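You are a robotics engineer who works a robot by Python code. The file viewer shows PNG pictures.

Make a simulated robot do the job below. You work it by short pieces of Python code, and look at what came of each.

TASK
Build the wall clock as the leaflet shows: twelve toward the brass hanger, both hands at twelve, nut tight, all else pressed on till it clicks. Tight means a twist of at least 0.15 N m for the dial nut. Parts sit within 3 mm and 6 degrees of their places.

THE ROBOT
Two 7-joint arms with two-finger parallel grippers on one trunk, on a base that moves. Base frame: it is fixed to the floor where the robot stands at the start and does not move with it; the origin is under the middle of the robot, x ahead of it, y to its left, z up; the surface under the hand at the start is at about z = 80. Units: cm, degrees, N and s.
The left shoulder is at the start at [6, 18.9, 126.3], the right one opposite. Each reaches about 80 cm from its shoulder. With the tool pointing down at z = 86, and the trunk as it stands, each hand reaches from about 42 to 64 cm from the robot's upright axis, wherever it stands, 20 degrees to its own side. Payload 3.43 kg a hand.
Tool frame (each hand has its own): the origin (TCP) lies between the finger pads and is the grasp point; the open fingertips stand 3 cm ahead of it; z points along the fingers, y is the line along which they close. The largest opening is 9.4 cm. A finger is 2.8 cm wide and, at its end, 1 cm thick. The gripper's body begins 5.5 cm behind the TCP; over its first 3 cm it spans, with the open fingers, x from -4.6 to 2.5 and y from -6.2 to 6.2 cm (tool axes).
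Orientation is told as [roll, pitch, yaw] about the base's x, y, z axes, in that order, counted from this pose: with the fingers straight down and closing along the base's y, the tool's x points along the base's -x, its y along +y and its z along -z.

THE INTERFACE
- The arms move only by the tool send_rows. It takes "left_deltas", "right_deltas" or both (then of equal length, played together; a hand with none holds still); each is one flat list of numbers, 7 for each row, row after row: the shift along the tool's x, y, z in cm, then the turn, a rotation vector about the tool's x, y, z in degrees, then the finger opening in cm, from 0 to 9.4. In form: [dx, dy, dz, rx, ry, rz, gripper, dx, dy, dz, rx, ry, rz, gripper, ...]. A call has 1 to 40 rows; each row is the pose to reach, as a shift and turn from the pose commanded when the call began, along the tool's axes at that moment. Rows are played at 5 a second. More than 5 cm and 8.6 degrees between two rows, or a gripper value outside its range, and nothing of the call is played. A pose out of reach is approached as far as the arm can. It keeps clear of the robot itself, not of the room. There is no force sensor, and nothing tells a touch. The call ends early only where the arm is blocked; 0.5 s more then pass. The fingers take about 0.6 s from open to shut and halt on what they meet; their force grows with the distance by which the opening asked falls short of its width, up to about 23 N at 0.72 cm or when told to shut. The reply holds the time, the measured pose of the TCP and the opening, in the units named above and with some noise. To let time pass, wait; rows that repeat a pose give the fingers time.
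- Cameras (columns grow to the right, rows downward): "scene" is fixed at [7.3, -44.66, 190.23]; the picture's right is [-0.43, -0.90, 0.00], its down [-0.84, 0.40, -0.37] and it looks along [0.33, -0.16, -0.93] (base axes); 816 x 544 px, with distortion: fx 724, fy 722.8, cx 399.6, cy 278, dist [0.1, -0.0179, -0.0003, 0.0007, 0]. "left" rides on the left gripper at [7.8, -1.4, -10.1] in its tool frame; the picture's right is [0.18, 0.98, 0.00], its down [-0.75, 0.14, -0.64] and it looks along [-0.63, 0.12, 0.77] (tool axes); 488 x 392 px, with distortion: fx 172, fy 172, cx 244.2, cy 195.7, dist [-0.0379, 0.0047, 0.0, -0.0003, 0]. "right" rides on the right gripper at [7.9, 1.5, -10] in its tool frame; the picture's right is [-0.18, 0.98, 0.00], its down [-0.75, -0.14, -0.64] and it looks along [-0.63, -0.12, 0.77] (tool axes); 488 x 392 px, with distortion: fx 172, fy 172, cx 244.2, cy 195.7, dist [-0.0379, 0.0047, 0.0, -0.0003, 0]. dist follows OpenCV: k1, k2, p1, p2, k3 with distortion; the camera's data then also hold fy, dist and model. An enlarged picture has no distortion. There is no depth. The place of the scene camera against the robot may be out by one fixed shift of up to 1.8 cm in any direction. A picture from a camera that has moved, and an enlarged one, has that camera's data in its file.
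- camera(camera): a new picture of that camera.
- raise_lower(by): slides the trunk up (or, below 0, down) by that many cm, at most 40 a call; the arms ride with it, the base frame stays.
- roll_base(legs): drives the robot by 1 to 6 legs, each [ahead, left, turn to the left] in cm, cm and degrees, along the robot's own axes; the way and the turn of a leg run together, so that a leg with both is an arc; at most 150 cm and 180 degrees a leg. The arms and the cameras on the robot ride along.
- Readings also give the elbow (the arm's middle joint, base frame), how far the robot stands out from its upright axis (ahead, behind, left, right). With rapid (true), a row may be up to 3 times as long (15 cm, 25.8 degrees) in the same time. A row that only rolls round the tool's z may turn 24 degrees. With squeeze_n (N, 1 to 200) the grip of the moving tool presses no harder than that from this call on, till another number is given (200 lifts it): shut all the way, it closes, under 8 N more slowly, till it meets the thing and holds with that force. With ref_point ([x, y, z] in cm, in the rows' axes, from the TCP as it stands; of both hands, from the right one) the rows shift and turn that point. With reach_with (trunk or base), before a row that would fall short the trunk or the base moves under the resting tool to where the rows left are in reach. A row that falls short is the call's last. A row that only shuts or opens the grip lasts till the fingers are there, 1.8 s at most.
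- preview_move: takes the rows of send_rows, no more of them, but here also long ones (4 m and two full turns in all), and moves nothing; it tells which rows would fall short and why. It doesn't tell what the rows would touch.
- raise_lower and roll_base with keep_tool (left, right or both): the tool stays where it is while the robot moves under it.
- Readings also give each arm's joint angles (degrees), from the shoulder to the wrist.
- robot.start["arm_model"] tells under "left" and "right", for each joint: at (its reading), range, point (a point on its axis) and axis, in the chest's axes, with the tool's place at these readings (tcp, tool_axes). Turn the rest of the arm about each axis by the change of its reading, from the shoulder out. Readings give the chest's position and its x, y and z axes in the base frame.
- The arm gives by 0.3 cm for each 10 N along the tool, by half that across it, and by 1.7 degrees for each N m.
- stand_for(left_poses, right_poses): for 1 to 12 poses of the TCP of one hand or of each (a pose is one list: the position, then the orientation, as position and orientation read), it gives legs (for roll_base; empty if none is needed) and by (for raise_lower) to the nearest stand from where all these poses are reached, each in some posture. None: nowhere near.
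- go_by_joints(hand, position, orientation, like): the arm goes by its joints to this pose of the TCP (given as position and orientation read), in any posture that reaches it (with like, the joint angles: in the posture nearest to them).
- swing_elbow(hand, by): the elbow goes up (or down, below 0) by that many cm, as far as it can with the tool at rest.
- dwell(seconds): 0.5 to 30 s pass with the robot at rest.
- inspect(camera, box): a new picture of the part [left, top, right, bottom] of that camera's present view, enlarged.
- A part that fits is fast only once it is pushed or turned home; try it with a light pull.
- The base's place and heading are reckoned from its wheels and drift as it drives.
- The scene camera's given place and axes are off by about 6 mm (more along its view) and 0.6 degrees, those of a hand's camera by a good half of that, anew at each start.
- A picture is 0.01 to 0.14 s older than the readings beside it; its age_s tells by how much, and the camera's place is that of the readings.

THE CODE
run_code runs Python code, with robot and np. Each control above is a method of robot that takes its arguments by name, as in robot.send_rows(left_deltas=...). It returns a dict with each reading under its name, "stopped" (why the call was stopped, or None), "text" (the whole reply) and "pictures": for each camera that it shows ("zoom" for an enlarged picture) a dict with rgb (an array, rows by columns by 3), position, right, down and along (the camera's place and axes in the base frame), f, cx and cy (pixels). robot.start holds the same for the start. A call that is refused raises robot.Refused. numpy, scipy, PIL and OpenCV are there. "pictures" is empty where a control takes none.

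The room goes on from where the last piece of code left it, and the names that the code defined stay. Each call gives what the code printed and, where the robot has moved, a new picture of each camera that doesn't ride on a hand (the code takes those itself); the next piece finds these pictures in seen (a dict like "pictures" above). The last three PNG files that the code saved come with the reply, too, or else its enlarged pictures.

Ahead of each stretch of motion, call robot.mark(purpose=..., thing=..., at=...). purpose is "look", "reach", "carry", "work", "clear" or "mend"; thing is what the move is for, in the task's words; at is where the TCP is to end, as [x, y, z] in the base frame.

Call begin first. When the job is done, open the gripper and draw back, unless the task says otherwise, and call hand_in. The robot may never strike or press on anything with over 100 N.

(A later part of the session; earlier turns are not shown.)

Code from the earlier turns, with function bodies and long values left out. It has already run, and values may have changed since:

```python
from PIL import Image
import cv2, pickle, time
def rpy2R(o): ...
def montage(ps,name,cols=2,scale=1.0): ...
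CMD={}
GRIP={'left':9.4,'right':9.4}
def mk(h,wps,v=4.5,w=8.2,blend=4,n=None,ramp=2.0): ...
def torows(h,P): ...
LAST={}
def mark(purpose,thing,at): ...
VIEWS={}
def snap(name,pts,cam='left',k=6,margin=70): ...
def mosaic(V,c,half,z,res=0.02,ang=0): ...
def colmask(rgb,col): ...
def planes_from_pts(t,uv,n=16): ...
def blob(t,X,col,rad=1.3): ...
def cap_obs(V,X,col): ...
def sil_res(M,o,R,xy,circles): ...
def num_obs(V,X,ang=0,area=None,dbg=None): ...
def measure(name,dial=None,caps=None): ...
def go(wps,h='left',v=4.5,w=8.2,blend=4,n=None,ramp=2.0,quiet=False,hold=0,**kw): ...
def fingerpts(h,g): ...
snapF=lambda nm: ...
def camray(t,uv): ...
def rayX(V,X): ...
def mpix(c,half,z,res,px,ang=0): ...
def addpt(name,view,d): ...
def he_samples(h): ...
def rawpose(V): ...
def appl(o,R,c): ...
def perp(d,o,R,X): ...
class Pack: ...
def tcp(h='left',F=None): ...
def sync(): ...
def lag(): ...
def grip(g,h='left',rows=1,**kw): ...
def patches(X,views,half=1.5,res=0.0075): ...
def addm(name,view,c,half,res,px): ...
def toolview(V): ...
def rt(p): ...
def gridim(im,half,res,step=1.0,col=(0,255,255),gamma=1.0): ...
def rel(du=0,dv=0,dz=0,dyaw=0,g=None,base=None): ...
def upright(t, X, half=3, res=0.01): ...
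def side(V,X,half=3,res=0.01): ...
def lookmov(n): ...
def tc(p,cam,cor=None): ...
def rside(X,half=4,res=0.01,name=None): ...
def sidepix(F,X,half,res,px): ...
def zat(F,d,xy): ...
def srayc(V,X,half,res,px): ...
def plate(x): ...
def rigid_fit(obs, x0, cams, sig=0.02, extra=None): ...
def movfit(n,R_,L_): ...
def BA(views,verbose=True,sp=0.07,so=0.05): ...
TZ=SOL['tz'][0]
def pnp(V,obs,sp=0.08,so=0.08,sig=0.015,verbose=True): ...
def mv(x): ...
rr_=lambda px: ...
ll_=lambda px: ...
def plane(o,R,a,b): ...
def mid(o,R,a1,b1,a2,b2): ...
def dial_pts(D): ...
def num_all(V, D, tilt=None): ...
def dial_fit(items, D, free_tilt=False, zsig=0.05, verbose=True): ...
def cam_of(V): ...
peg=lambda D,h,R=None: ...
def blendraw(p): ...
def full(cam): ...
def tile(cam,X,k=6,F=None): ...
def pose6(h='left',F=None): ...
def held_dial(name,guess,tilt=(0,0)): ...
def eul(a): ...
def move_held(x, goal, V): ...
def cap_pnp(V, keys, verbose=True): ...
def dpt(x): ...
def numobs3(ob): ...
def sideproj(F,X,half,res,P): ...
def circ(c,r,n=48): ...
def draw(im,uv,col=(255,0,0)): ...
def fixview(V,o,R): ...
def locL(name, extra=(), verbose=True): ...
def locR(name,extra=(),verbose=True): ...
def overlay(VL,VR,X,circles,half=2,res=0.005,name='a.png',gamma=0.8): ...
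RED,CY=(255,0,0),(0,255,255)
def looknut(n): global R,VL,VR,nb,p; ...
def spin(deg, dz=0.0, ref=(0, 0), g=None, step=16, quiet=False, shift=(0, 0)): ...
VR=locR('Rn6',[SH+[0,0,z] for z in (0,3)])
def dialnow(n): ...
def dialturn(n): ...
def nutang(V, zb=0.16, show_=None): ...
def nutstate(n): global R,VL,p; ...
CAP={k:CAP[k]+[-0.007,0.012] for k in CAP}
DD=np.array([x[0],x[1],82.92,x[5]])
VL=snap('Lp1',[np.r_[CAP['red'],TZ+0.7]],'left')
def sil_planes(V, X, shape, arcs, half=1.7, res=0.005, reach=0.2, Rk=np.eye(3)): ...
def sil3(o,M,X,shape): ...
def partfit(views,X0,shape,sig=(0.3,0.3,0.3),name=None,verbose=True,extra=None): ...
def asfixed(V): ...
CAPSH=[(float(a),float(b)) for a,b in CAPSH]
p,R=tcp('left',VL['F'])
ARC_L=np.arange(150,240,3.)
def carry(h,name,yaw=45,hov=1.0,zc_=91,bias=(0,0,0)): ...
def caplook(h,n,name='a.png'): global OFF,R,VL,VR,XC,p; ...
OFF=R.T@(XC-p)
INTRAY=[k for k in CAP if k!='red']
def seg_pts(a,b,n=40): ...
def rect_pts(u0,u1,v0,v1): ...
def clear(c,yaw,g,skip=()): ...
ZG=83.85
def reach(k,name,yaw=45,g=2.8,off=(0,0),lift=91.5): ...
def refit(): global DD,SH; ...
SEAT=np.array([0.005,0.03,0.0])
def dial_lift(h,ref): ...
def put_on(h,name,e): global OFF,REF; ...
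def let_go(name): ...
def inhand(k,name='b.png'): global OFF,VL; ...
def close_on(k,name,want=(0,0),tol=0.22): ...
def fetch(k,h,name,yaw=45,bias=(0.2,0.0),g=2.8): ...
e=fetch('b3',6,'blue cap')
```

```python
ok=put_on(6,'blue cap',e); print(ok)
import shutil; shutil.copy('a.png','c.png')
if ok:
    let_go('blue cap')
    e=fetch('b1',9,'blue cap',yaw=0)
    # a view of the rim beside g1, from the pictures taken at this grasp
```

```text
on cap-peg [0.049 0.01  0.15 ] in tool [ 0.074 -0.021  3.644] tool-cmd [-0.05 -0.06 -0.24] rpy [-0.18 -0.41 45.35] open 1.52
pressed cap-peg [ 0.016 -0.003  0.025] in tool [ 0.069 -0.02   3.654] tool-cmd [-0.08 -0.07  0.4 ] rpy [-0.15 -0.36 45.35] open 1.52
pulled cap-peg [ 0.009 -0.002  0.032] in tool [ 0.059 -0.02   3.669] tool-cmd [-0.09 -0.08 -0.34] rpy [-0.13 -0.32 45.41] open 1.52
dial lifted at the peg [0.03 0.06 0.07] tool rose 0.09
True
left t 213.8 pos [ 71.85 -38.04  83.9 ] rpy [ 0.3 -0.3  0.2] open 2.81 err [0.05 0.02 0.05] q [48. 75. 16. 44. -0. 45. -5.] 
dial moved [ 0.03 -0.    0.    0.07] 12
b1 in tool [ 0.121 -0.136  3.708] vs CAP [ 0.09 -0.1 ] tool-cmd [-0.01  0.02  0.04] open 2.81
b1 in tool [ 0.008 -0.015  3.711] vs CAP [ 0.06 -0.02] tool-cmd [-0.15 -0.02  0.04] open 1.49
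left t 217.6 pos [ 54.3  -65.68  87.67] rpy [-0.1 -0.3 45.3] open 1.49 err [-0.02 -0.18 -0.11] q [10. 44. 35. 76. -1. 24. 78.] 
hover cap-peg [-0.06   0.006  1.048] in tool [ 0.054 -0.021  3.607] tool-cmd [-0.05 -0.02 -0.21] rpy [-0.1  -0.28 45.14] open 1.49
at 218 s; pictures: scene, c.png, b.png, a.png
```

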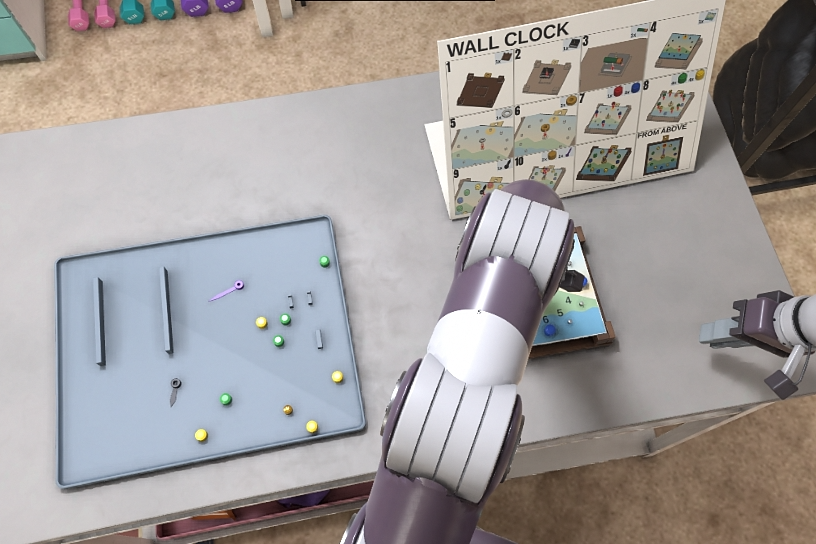

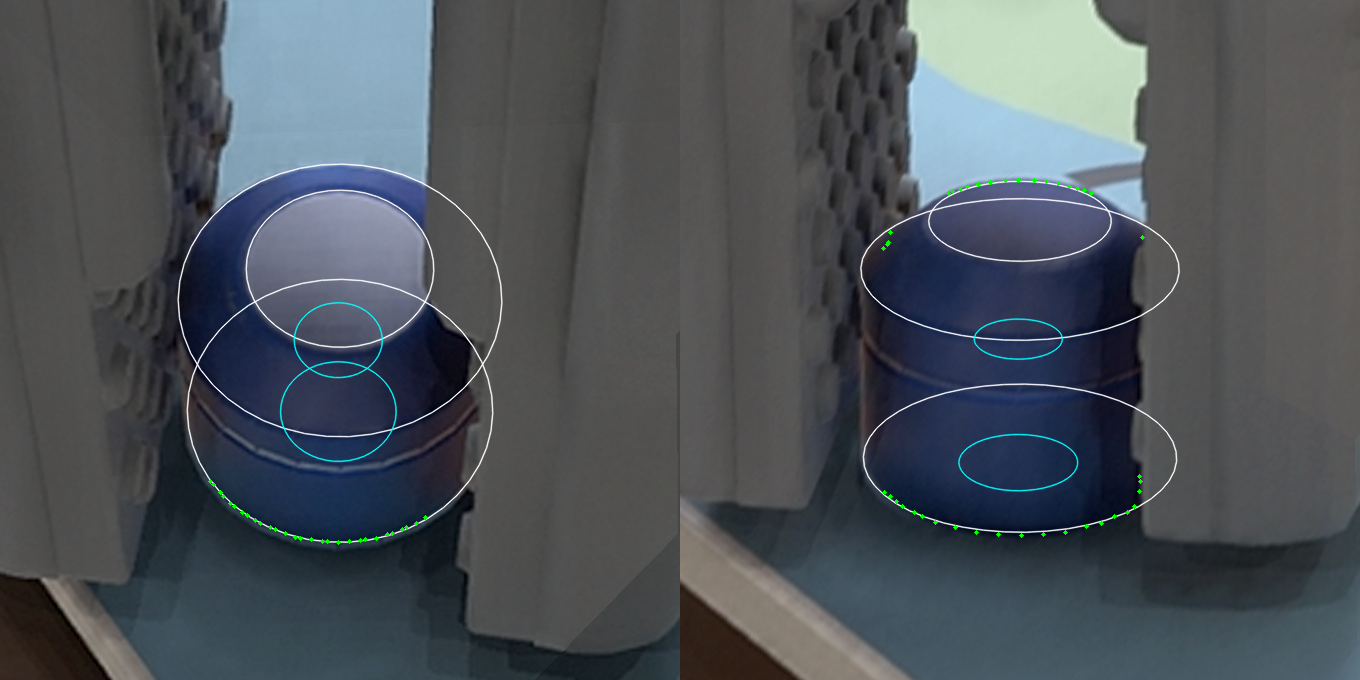

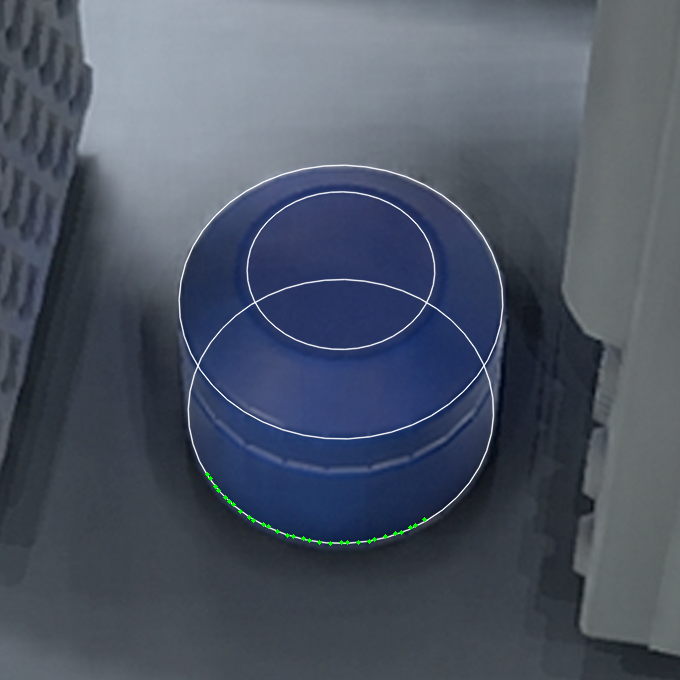

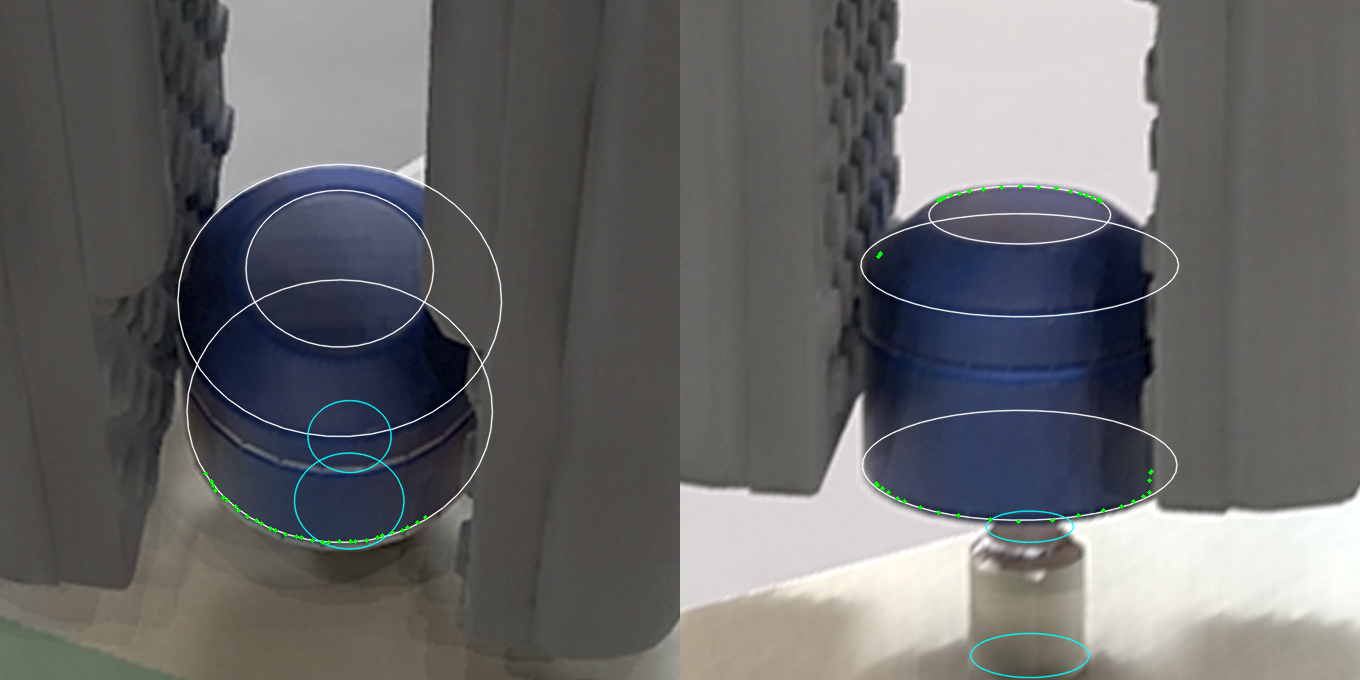

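```python
def put_on(h,name,e,pull=0.45):
    global OFF,REF
    OFF=R.T@(XC-p); REF=dialnow('r'); zs=DD[2]+OFF[2]; d=-(e-SEAT)[:2]
    assert np.hypot(*d)<0.3 and e[2]>0.6, 'not over the peg'
    dz=zs+0.36-CMD['left'][2]
    mark('carry',name,rel(d[0],d[1],dz))
    go([rel(d[0],d[1],-max(0,e[2]-0.95)),rel(d[0],d[1],dz)],n=4,blend=0.05,quiet=True)
    e=caplook(h,'on',None)
    assert e[2]<0.5, 'cap did not enter'
    dz=zs-0.42-CMD['left'][2]
    mark('work',name,rel(0,0,dz))
    go([rel(0,0,dz)],n=3,quiet=True)
    e1=caplook(h,'pressed',None)
    assert e1[2]<0.06, 'not home'
    zs=p[2]
    go([rel(0,0,zs+pull-CMD['left'][2])],n=3,quiet=True)
    e2=caplook(h,'pulled','c.png'); L=dial_lift(h,REF); print('dial lifted at the peg',L.round(2))
    return e2[2]<0.07 and L[2]>0.07
SEAT=np.array([0.01,0.02,0])
ok=put_on(9,'blue cap',e); print(ok)
VS=snap('S22',[np.r_[CAP[k],TZ] for k in ('g1','y2','y4','g2')],'scene',margin=130)
ims=[gridim(mosaic(VS,CAP[k],4,TZ+0.5,0.0125),4,0.0125) for k in ('g1','y4','g2')]
ims.append(cv2.resize(VIEWS['Lpb1']['F']['rgb'].astype(np.uint8),(797,640))[:,:640])
montage(ims,'a.png')
```

```text
on cap-peg [ 0.001 -0.019  0.208] in tool [ 0.049 -0.01   3.621] tool-cmd [-0.06 -0.07 -0.14] rpy [-0.08 -0.4  45.08] open 1.49
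pressed cap-peg [-0.013  0.025  0.015] in tool [ 0.052 -0.011  3.611] tool-cmd [-0.07 -0.02  0.44] rpy [-0.15 -0.39 45.14] open 1.49
pulled cap-peg [-0.007  0.039  0.03 ] in tool [ 0.028 -0.007  3.65 ] tool-cmd [-0.07  0.   -0.4 ] rpy [-0.32  0.15 45.1 ] open 1.48
dial lifted at the peg [-0.   -0.    0.24]
True
at 221 s; pictures: scene, c.png, a.png
```

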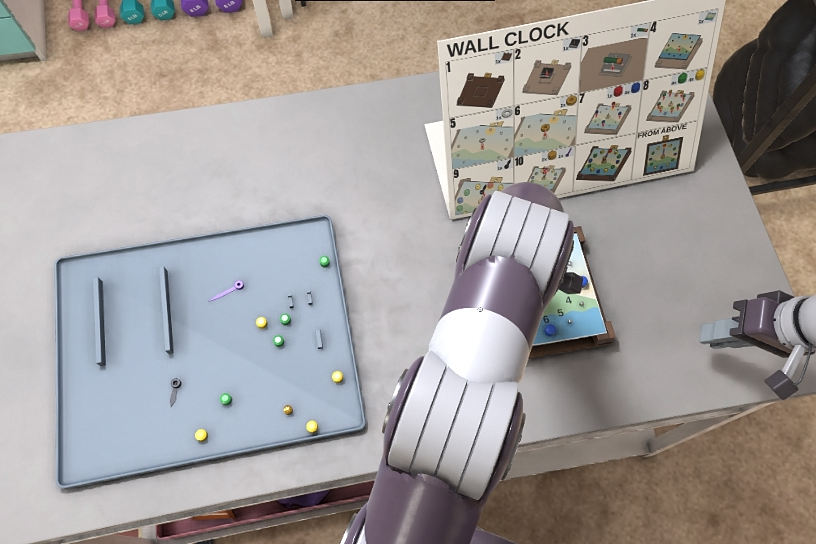

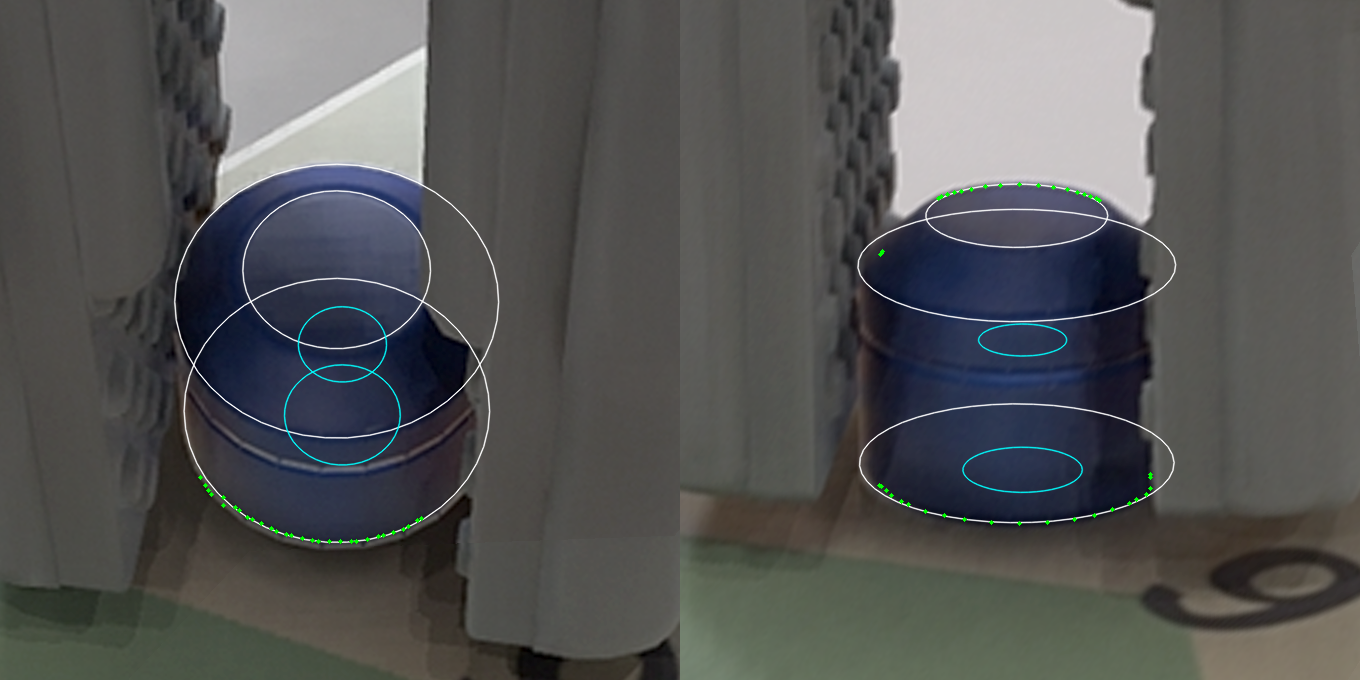

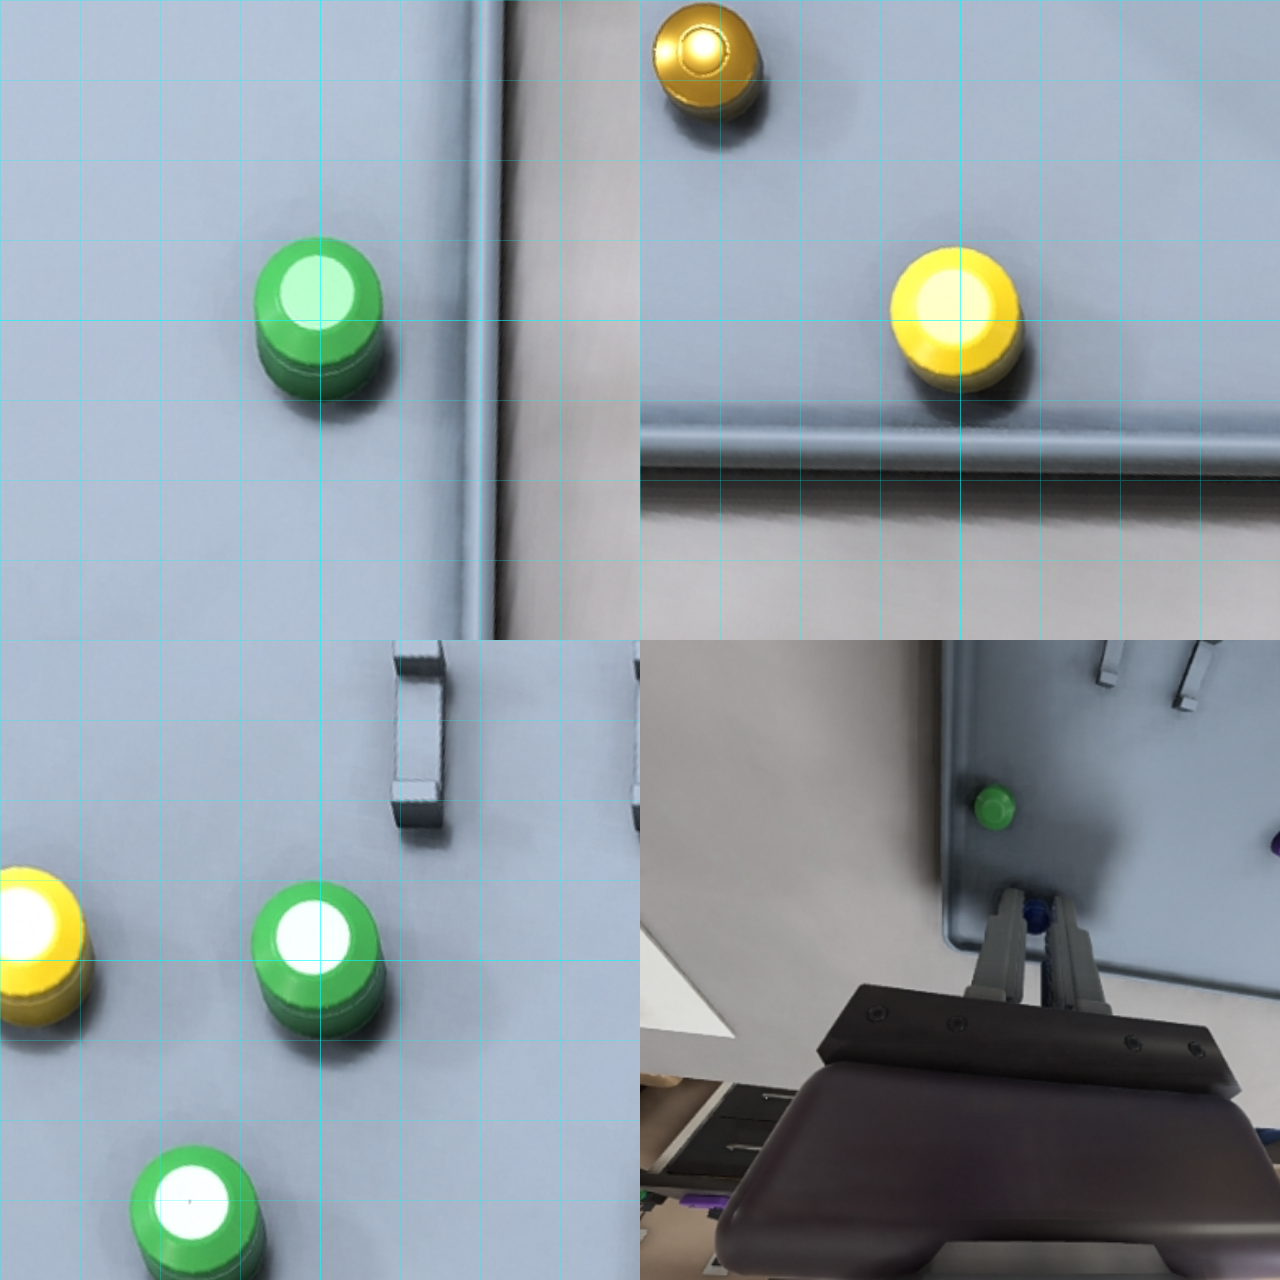

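```python
let_go('blue cap')
e=fetch('y1',11,'yellow cap',yaw=60,g=2.7)
```

```text
left t 225.6 pos [ 58.28 -29.28  83.98] rpy [-0.3 -0.1 60.3] open 2.61 err [-0.14  0.04  0.13] q [62. 50. 36. 72.  0. 21. 41.] 
dial moved [-0.02 -0.01  0.    0.02] 12
y1 in tool [ 0.104 -0.032  3.801] vs CAP [ 0.1  -0.04] tool-cmd [-0.1   0.06  0.13] open 2.61
y1 in tool [0.105 0.003 3.769] vs CAP [ 0.09 -0.01] tool-cmd [-0.07  0.08  0.1 ] open 1.53
left t 229.2 pos [ 60.06 -69.19  87.72] rpy [-0.2 -0.3 45.3] open 1.53 err [-0.13 -0.19 -0.12] q [10. 57. 26. 61. -0. 36. 78.] 
hover cap-peg [-0.062 -0.038  1.031] in tool [0.111 0.001 3.758] tool-cmd [-0.09 -0.08 -0.13] rpy [-0.35 -0.35 45.32] open 1.53
at 229 s; pictures: scene, b.png, a.png
```

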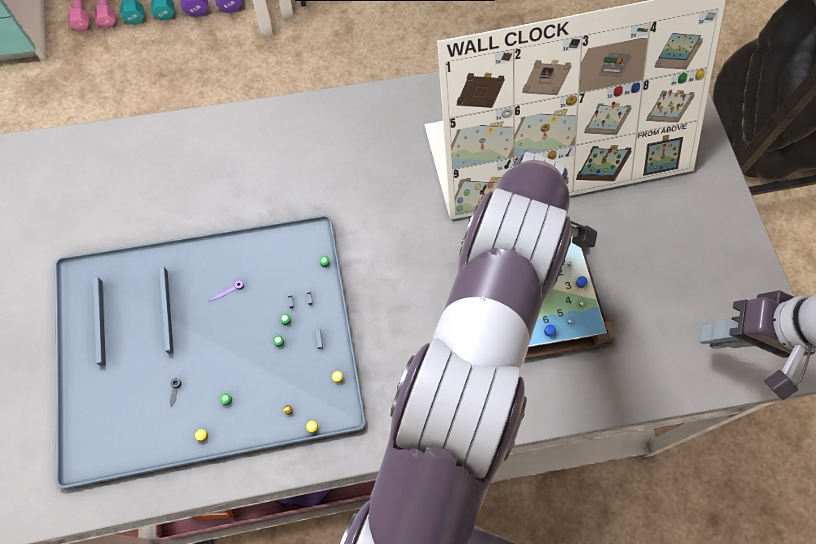

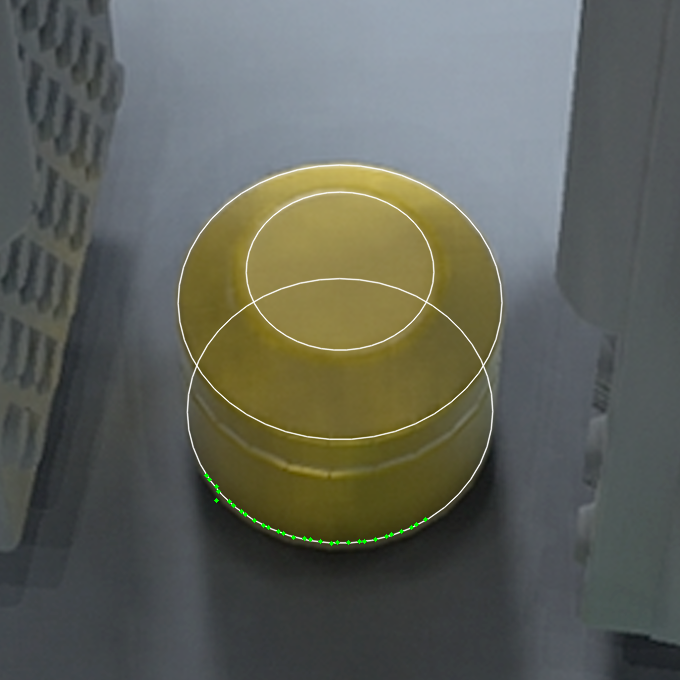

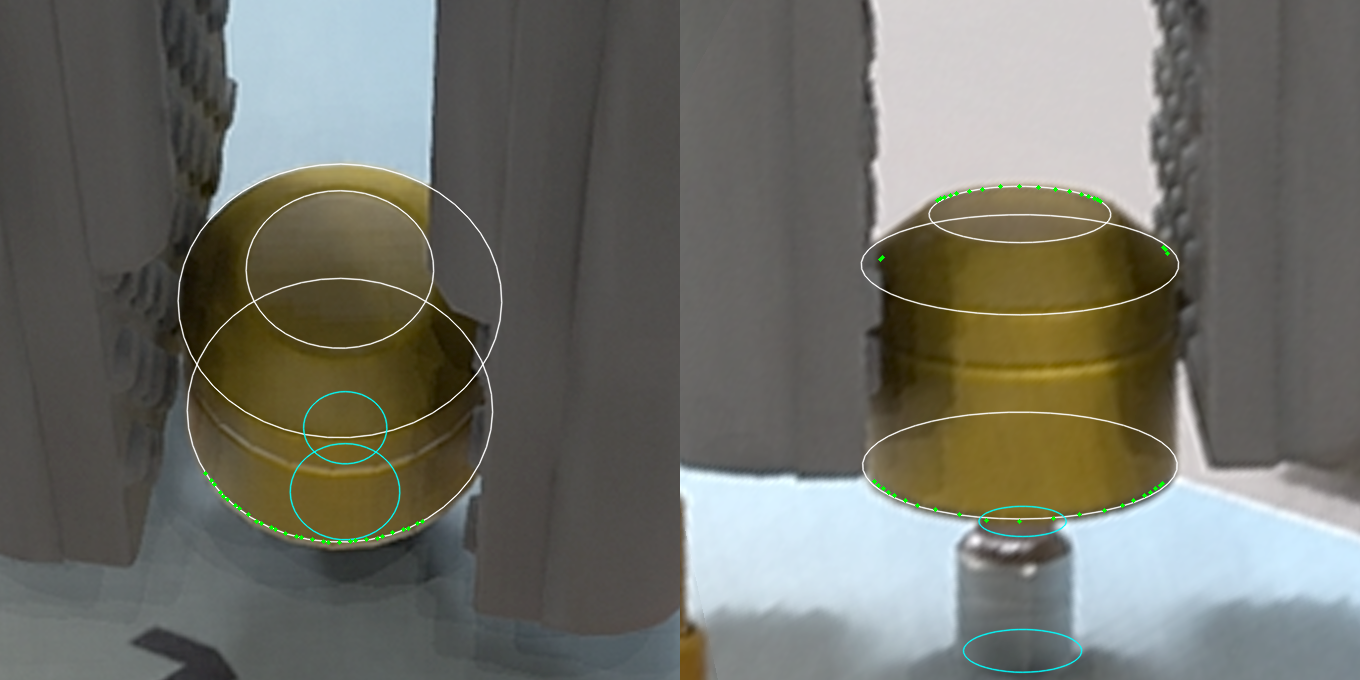

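```python
def fetch(k,h,name,yaw=45,bias=(0.15,0.0),g=2.8):
    reach(k,name,yaw,g,off=bias); refit(); inhand(k,'b.png')
    close_on(k,name)
    carry(h,name,hov=1.15,bias=np.array([0.06,0.08,0]))
    return caplook(h,'hover')
for k in ('g3','g2'): print(k,[round(float(clear(CAP[k],y,2.7,(k,))),2) for y in range(-45,136,15)])
ok=put_on(11,'yellow cap',e); print(ok)
if ok:
    let_go('yellow cap')
    e=fetch('g3',10,'green cap',yaw=0,g=2.7)
```

```text
g3 [1.21, 1.45, 1.39, 1.11, 0.6, 0.11, 0.21, 0.42, 0.38, 0.11, 0.21, 0.77, 1.21]
g2 [0.46, 0.8, 0.58, 0.35, 0.0, 0.0, 0.0, 0.0, 0.0, 0.0, 0.0, 0.23, 0.46]
on cap-peg [0.056 0.055 0.248] in tool [0.107 0.001 3.766] tool-cmd [-0.04 -0.06 -0.1 ] rpy [-0.2  -0.39 45.28] open 1.53
pressed cap-peg [ 0.01   0.046 -0.009] in tool [ 0.103 -0.004  3.773] tool-cmd [-0.1  -0.06  0.43] rpy [-0.37 -0.38 45.26] open 1.53
pulled cap-peg [0.029 0.057 0.018] in tool [ 0.068 -0.006  3.836] tool-cmd [-0.1  -0.06 -0.36] rpy [-0.3  -0.1  45.15] open 1.53
dial lifted at the peg [0.01 0.12 0.34]
True
left t 236.3 pos [ 54.74 -31.47  83.88] rpy [ 0.2 -0.3  0.1] open 2.69 err [-0.19  0.    0.03] q [ 60.  45.  41.  80.  -0.  14. -18.] 
dial moved [ 0.01  0.05  0.   -0.05] 11
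g3 in tool [-0.001 -0.036  3.684] vs CAP [-0.01 -0.03] tool-cmd [-0.18 -0.01  0.02] open 2.69
g3 in tool [ 0.007 -0.018  3.692] vs CAP [0.01 0.06] tool-cmd [-0.14  0.07  0.02] open 1.51
left t 239.7 pos [ 57.59 -66.65  87.75] rpy [-0.1 -0.2 45.2] open 1.51 err [-0.16 -0.21 -0.01] q [11. 50. 31. 69. -0. 30. 77.] 
hover cap-peg [0.001 0.081 1.065] in tool [-0.019 -0.014  3.724] tool-cmd [-0.09 -0.03 -0.05] rpy [-0.1  -0.25 45.08] open 1.51
at 240 s; pictures: scene, c.png, b.png, a.png
```

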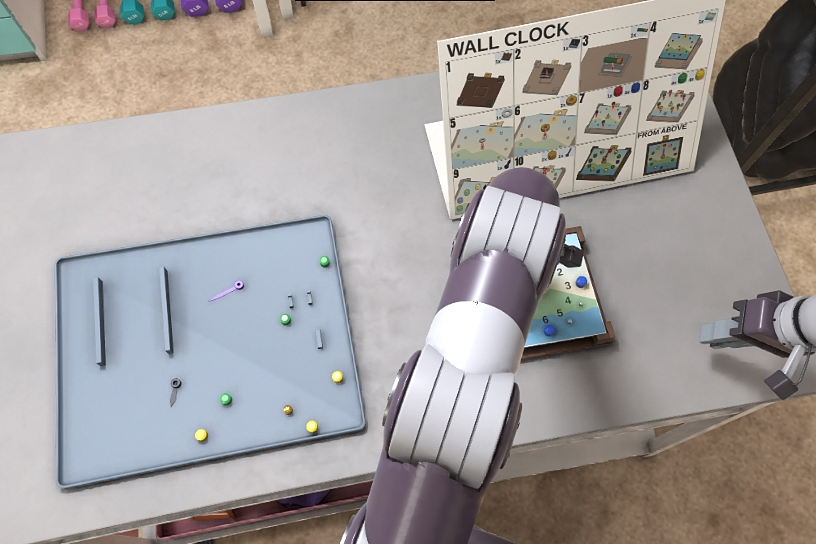

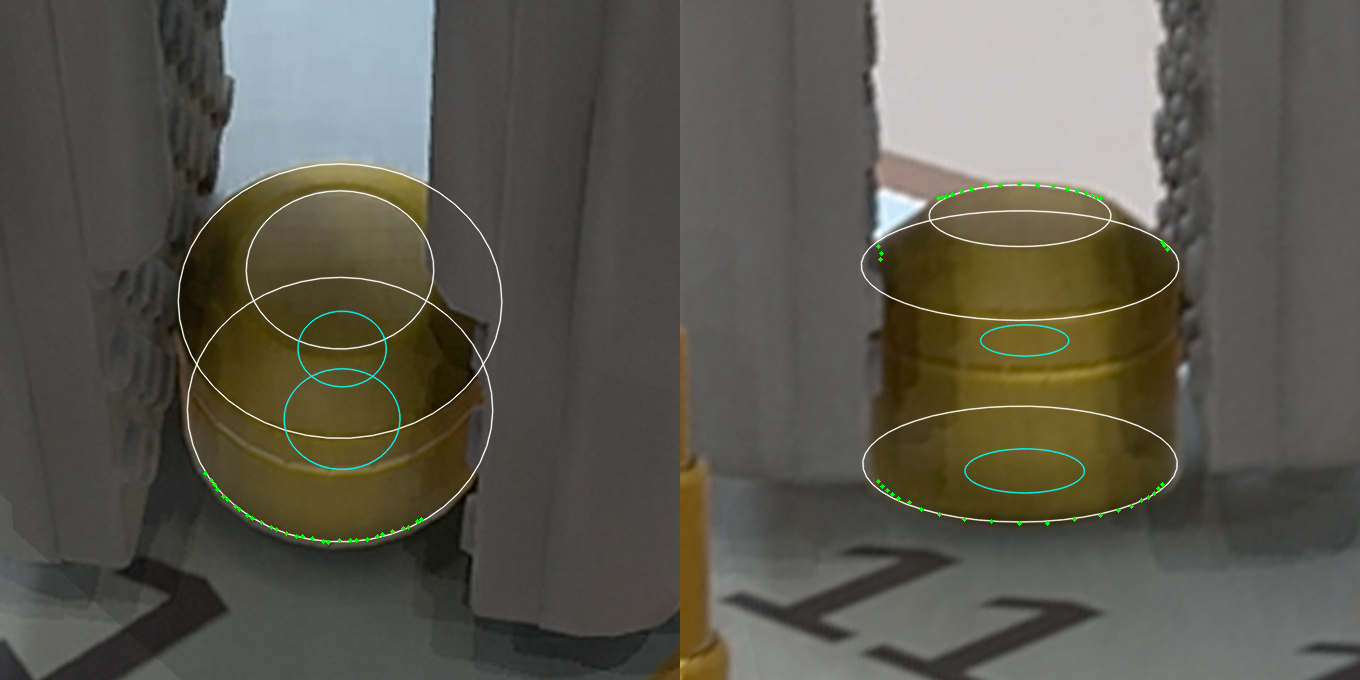

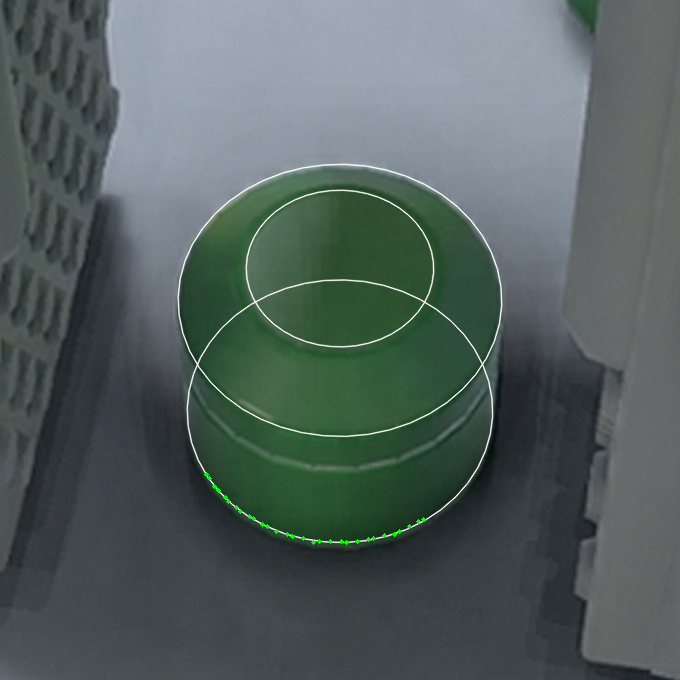

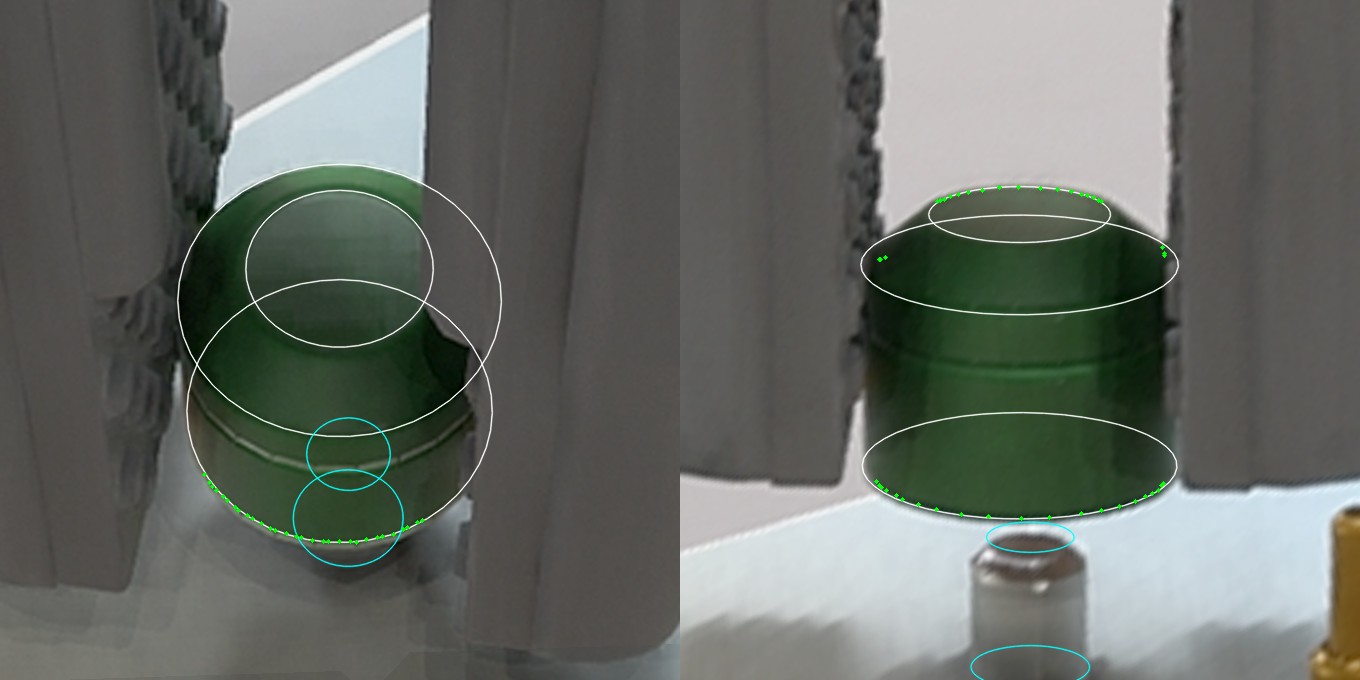

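```python
ok=put_on(10,'green cap',e,pull=0.38); print(ok)
def prev(k,yaw):
    T=np.r_[CAP[k],ZG]; c=CMD['left']
    P=mk('left',[np.r_[c[:2],91.5,0,0,c[5],2.2],np.r_[T[:2],89,0,0,yaw,2.8],np.r_[T,0,0,yaw,2.8]],blend=[2,3.])
    r=robot.preview_move(left_deltas=torows('left',P)); print(k,len(P),r['text'][:400])
for k,y in (('y3',45),('y2',89),('y4',-1),('g4',45)): prev(k,y)
```

```text
on cap-peg [ 0.043 -0.     0.255] in tool [-0.004 -0.025  3.691] tool-cmd [-0.04 -0.02 -0.14] rpy [ 0.   -0.03 45.1 ] open 1.51
pressed cap-peg [0.007 0.029 0.007] in tool [-0.014 -0.023  3.715] tool-cmd [-0.09 -0.01  0.42] rpy [-0.02 -0.25 45.16] open 1.51
pulled cap-peg [0.028 0.045 0.013] in tool [-0.049 -0.015  3.774] tool-cmd [-0.08 -0.02 -0.31] rpy [-0.03 -0.04 45.12] open 1.51
dial lifted at the peg [ 0.   -0.03  0.26]
True
y3 15 every row is in reach
y2 11 every row is in reach
y4 12 every row is in reach
g4 14 every row is in reach
at 243 s; pictures: scene, c.png
```

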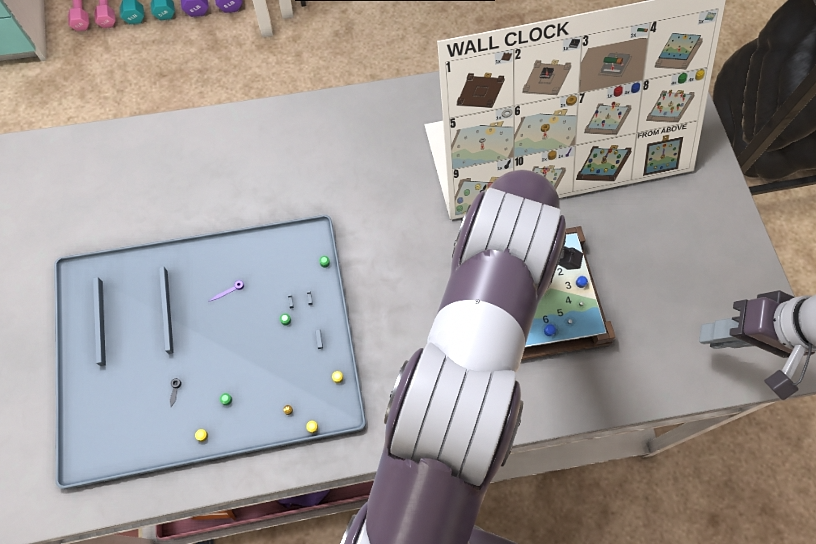

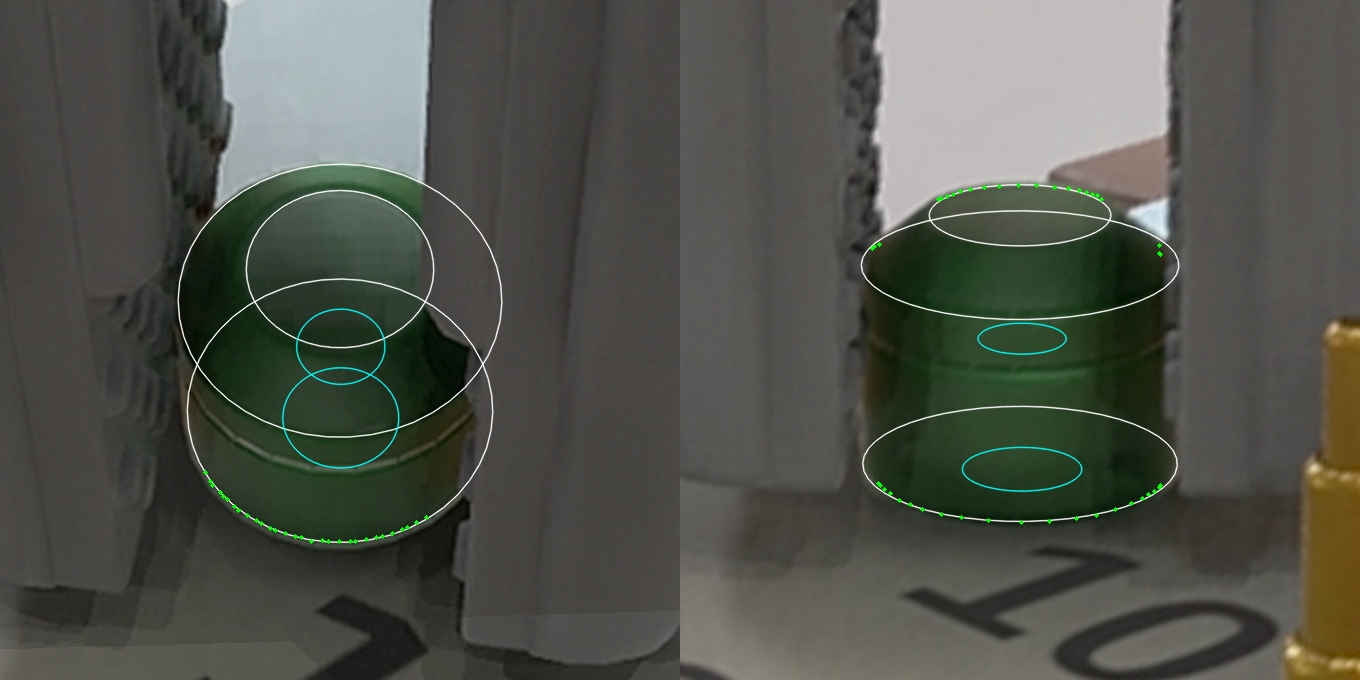

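```python
let_go('green cap')
e=fetch('y3',1,'yellow cap',yaw=5,bias=(0.1,0),g=3.2)
```

```text
left t 247.3 pos [ 42.68 -18.74  83.81] rpy [-0.1 -0.5  5.3] open 3.16 err [-0.22 -0.14 -0.04] q [ 88.  41.  43.  88.   3.   8. -44.] 
dial moved [-0.01  0.01  0.    0.08] 10
y3 in tool [-0.226  0.033  3.615] vs CAP [ 0.12 -0.09] tool-cmd [-0.23 -0.14 -0.05] open 3.16
y3 in tool [-0.232 -0.025  3.617] vs CAP [ 0.14 -0.12] tool-cmd [-0.21 -0.11 -0.05] open 1.52
left t 252.4 pos [ 59.87 -75.81  87.61] rpy [ 0.1 -0.3 45. ] open 1.52 err [ 0.04  0.12 -0.08] q [ 4. 67. 17. 51. -0. 44. 84.] 
hover cap-peg [0.078 0.205 0.966] in tool [-0.248 -0.002  3.627] tool-cmd [ 0.01  0.08 -0.18] rpy [ 0.03 -0.4  45.06] open 1.52
at 252 s; pictures: scene, b.png, a.png
```

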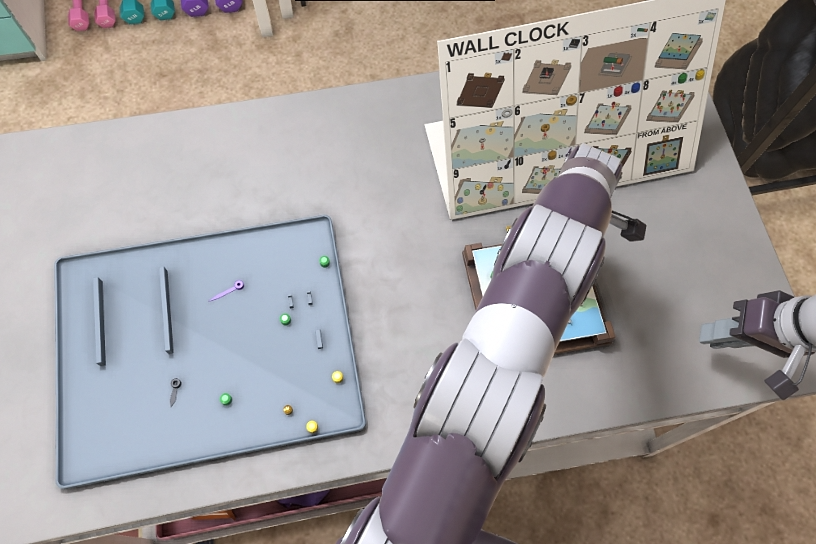

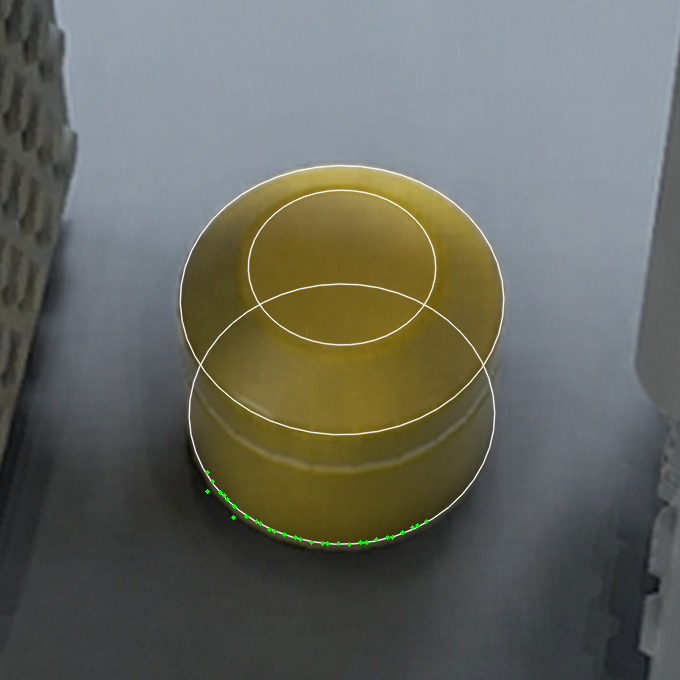

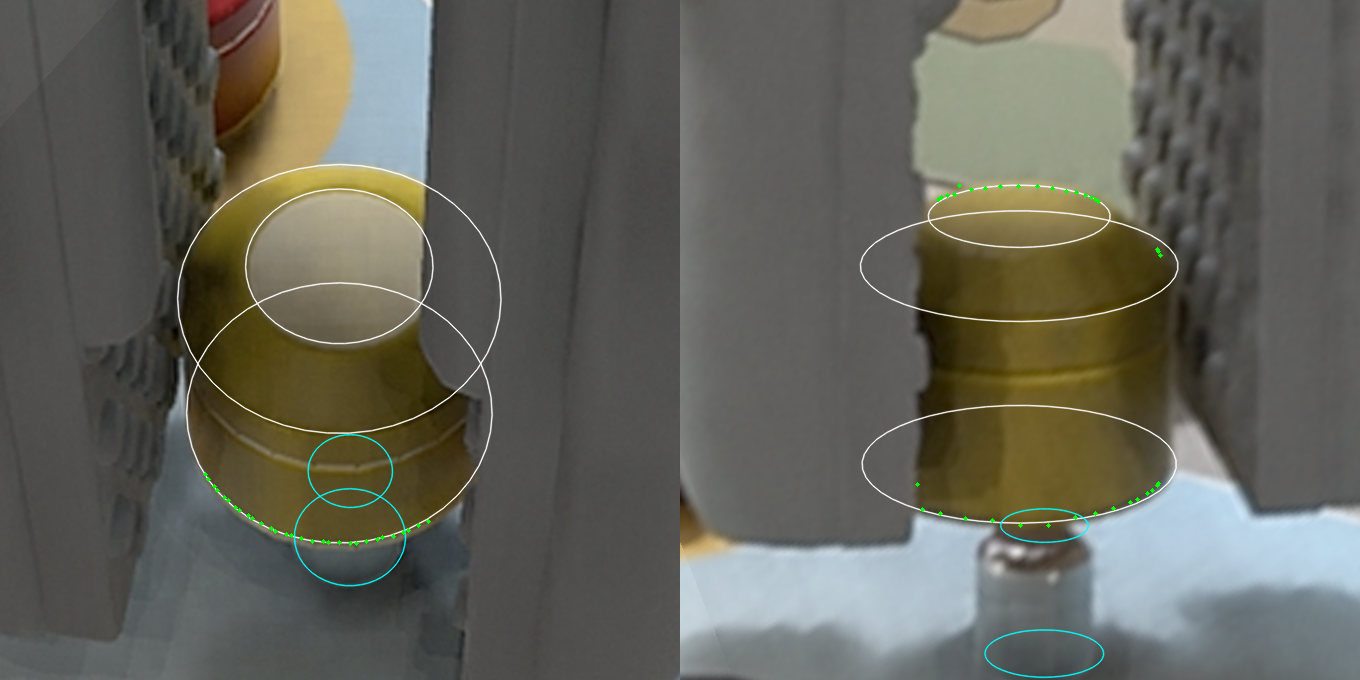

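```python
for nm in ('Rchover','Lchover'):
    V=VIEWS[nm]; ob=num_all(V,DD); print(nm,list(ob))
    o,Rc=pnp(V,numobs3(ob),*((0.08,0.1,0.005) if nm[0]=='R' else (0.15,0.1,0.005)))
    for k,(d,X) in zip(ob,numobs3(ob)): print('  ',k,perp(d,o,Rc,np.array(X,float)).round(3))
im=side(VR,DD[:3],9,0.0125)
for h in range(1,13): draw(im,sideproj(VR['F'],DD[:3],9,0.0125,circ(peg(DD,h),0.3)),RED)
Image.fromarray(im[300:1100]).save('a.png')
```

```text
Rchover [12, 2, 3, 4, 5, 8, 9]
 pnp shift [ 0.138 -0.047 -0.132] turn [0.064 0.111 0.076] rms 0.005 n 7
   12 [ 0.004 -0.001]
   2 [ 0.002 -0.01 ]
   3 [-0.006  0.008]
   4 [-0.002 -0.005]
   5 [0.    0.005]
   8 [ 0.002 -0.003]
   9 [-0.001  0.005]
Lchover [2, 3, 4, 5, 6, 7, 8, 9]
 pnp shift [-0.058 -0.015 -0.127] turn [-0.079  0.033 -0.05 ] rms 0.004 n 8
   2 [0.011 0.004]
   3 [-0.005 -0.002]
   4 [ 0.001 -0.003]
   5 [-0.005 -0.002]
   6 [0. 0.]
   7 [0.003 0.001]
   8 [0.001 0.   ]
   9 [-0.003  0.001]
at 252 s; pictures: a.png
```

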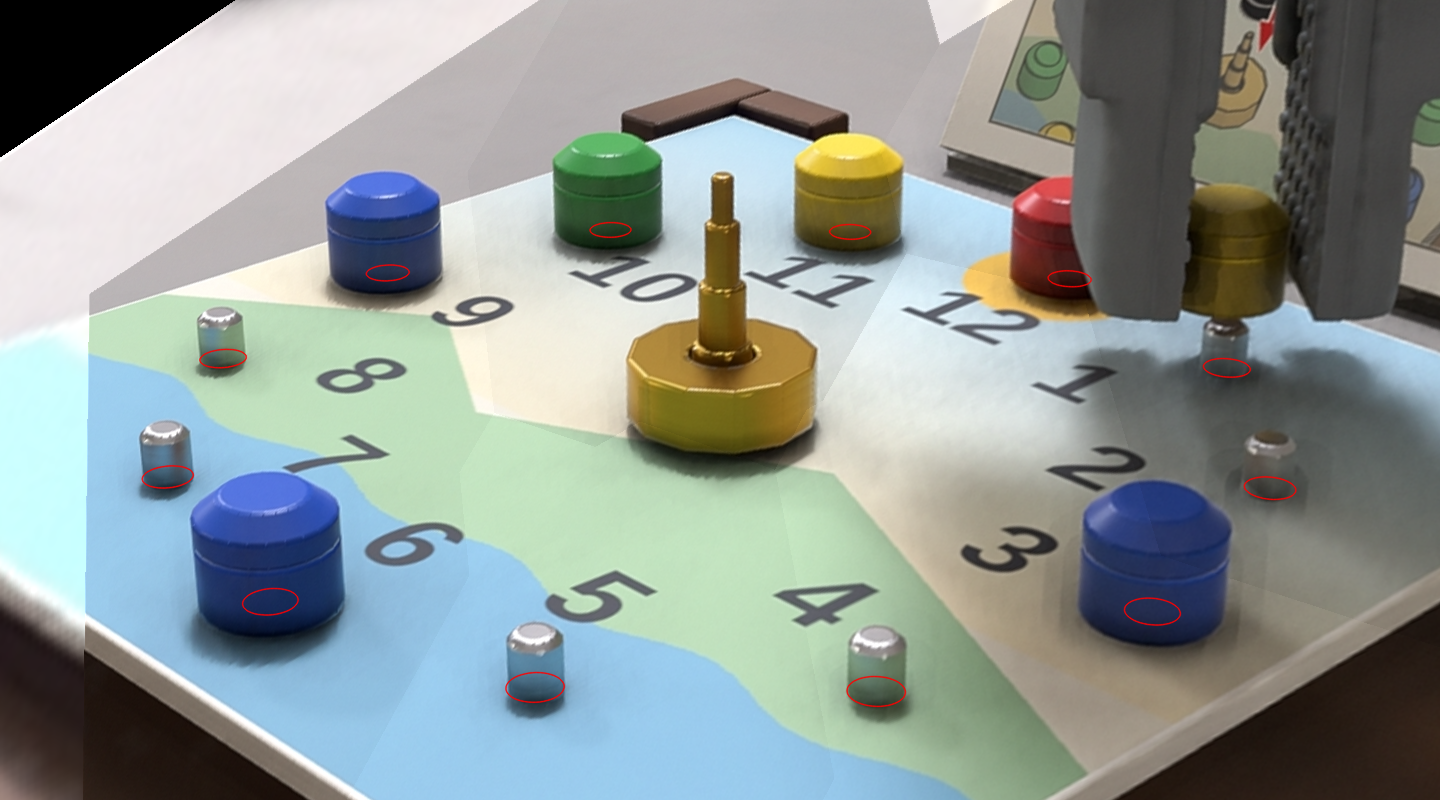

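```python
SEAT=np.array([0.01,0.035,0])
ok=put_on(1,'yellow cap',e,pull=0.38); print(ok)
if ok:
    let_go('yellow cap')
    e=fetch('g4',8,'green cap',yaw=45,bias=(0.25,0.0),g=3.2)
```

```text
on cap-peg [-0.021  0.015  0.186] in tool [-0.25  -0.001  3.627] tool-cmd [-0.02  0.05 -0.17] rpy [ 0.09 -0.37 45.13] open 1.52
pressed cap-peg [-0.008  0.011  0.055] in tool [-0.217 -0.02   3.57 ] tool-cmd [-0.    0.09  0.42] rpy [ 0.05 -0.45 45.2 ] open 1.52
pulled cap-peg [0.003 0.021 0.057] in tool [-0.239 -0.016  3.609] tool-cmd [ 0.02  0.07 -0.34] rpy [ 0.29 -0.27 45.15] open 1.52
dial lifted at the peg [ 0.03 -0.03  0.14]
True
left t 260.4 pos [ 47.39 -22.69  83.75] rpy [-0.1 -0.5 45. ] open 3.26 err [-0.26 -0.1  -0.1 ] q [78. 43. 42. 86.  0.  9.  9.] 
dial moved [ 0.05 -0.05  0.   -0.01] 10
g4 in tool [ 0.049 -0.03   3.57 ] vs CAP [ 0.04 -0.13] tool-cmd [-0.22 -0.08 -0.1 ] open 3.26
g4 in tool [ 0.067 -0.016  3.569] vs CAP [ 0.03 -0.1 ] tool-cmd [-0.21 -0.06 -0.1 ] open 1.48
left t 264.3 pos [ 51.   -66.2   87.49] rpy [-0.1 -0.5 45. ] open 1.48 err [-0.03  0.07 -0.15] q [ 6. 41. 37. 81. -1. 20. 82.] 
hover cap-peg [-0.021  0.193  0.946] in tool [ 0.065 -0.017  3.563] tool-cmd [-0.1   0.1  -0.21] rpy [-0.02 -0.34 44.98] open 1.48
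at 264 s; pictures: scene, c.png, b.png, a.png
```

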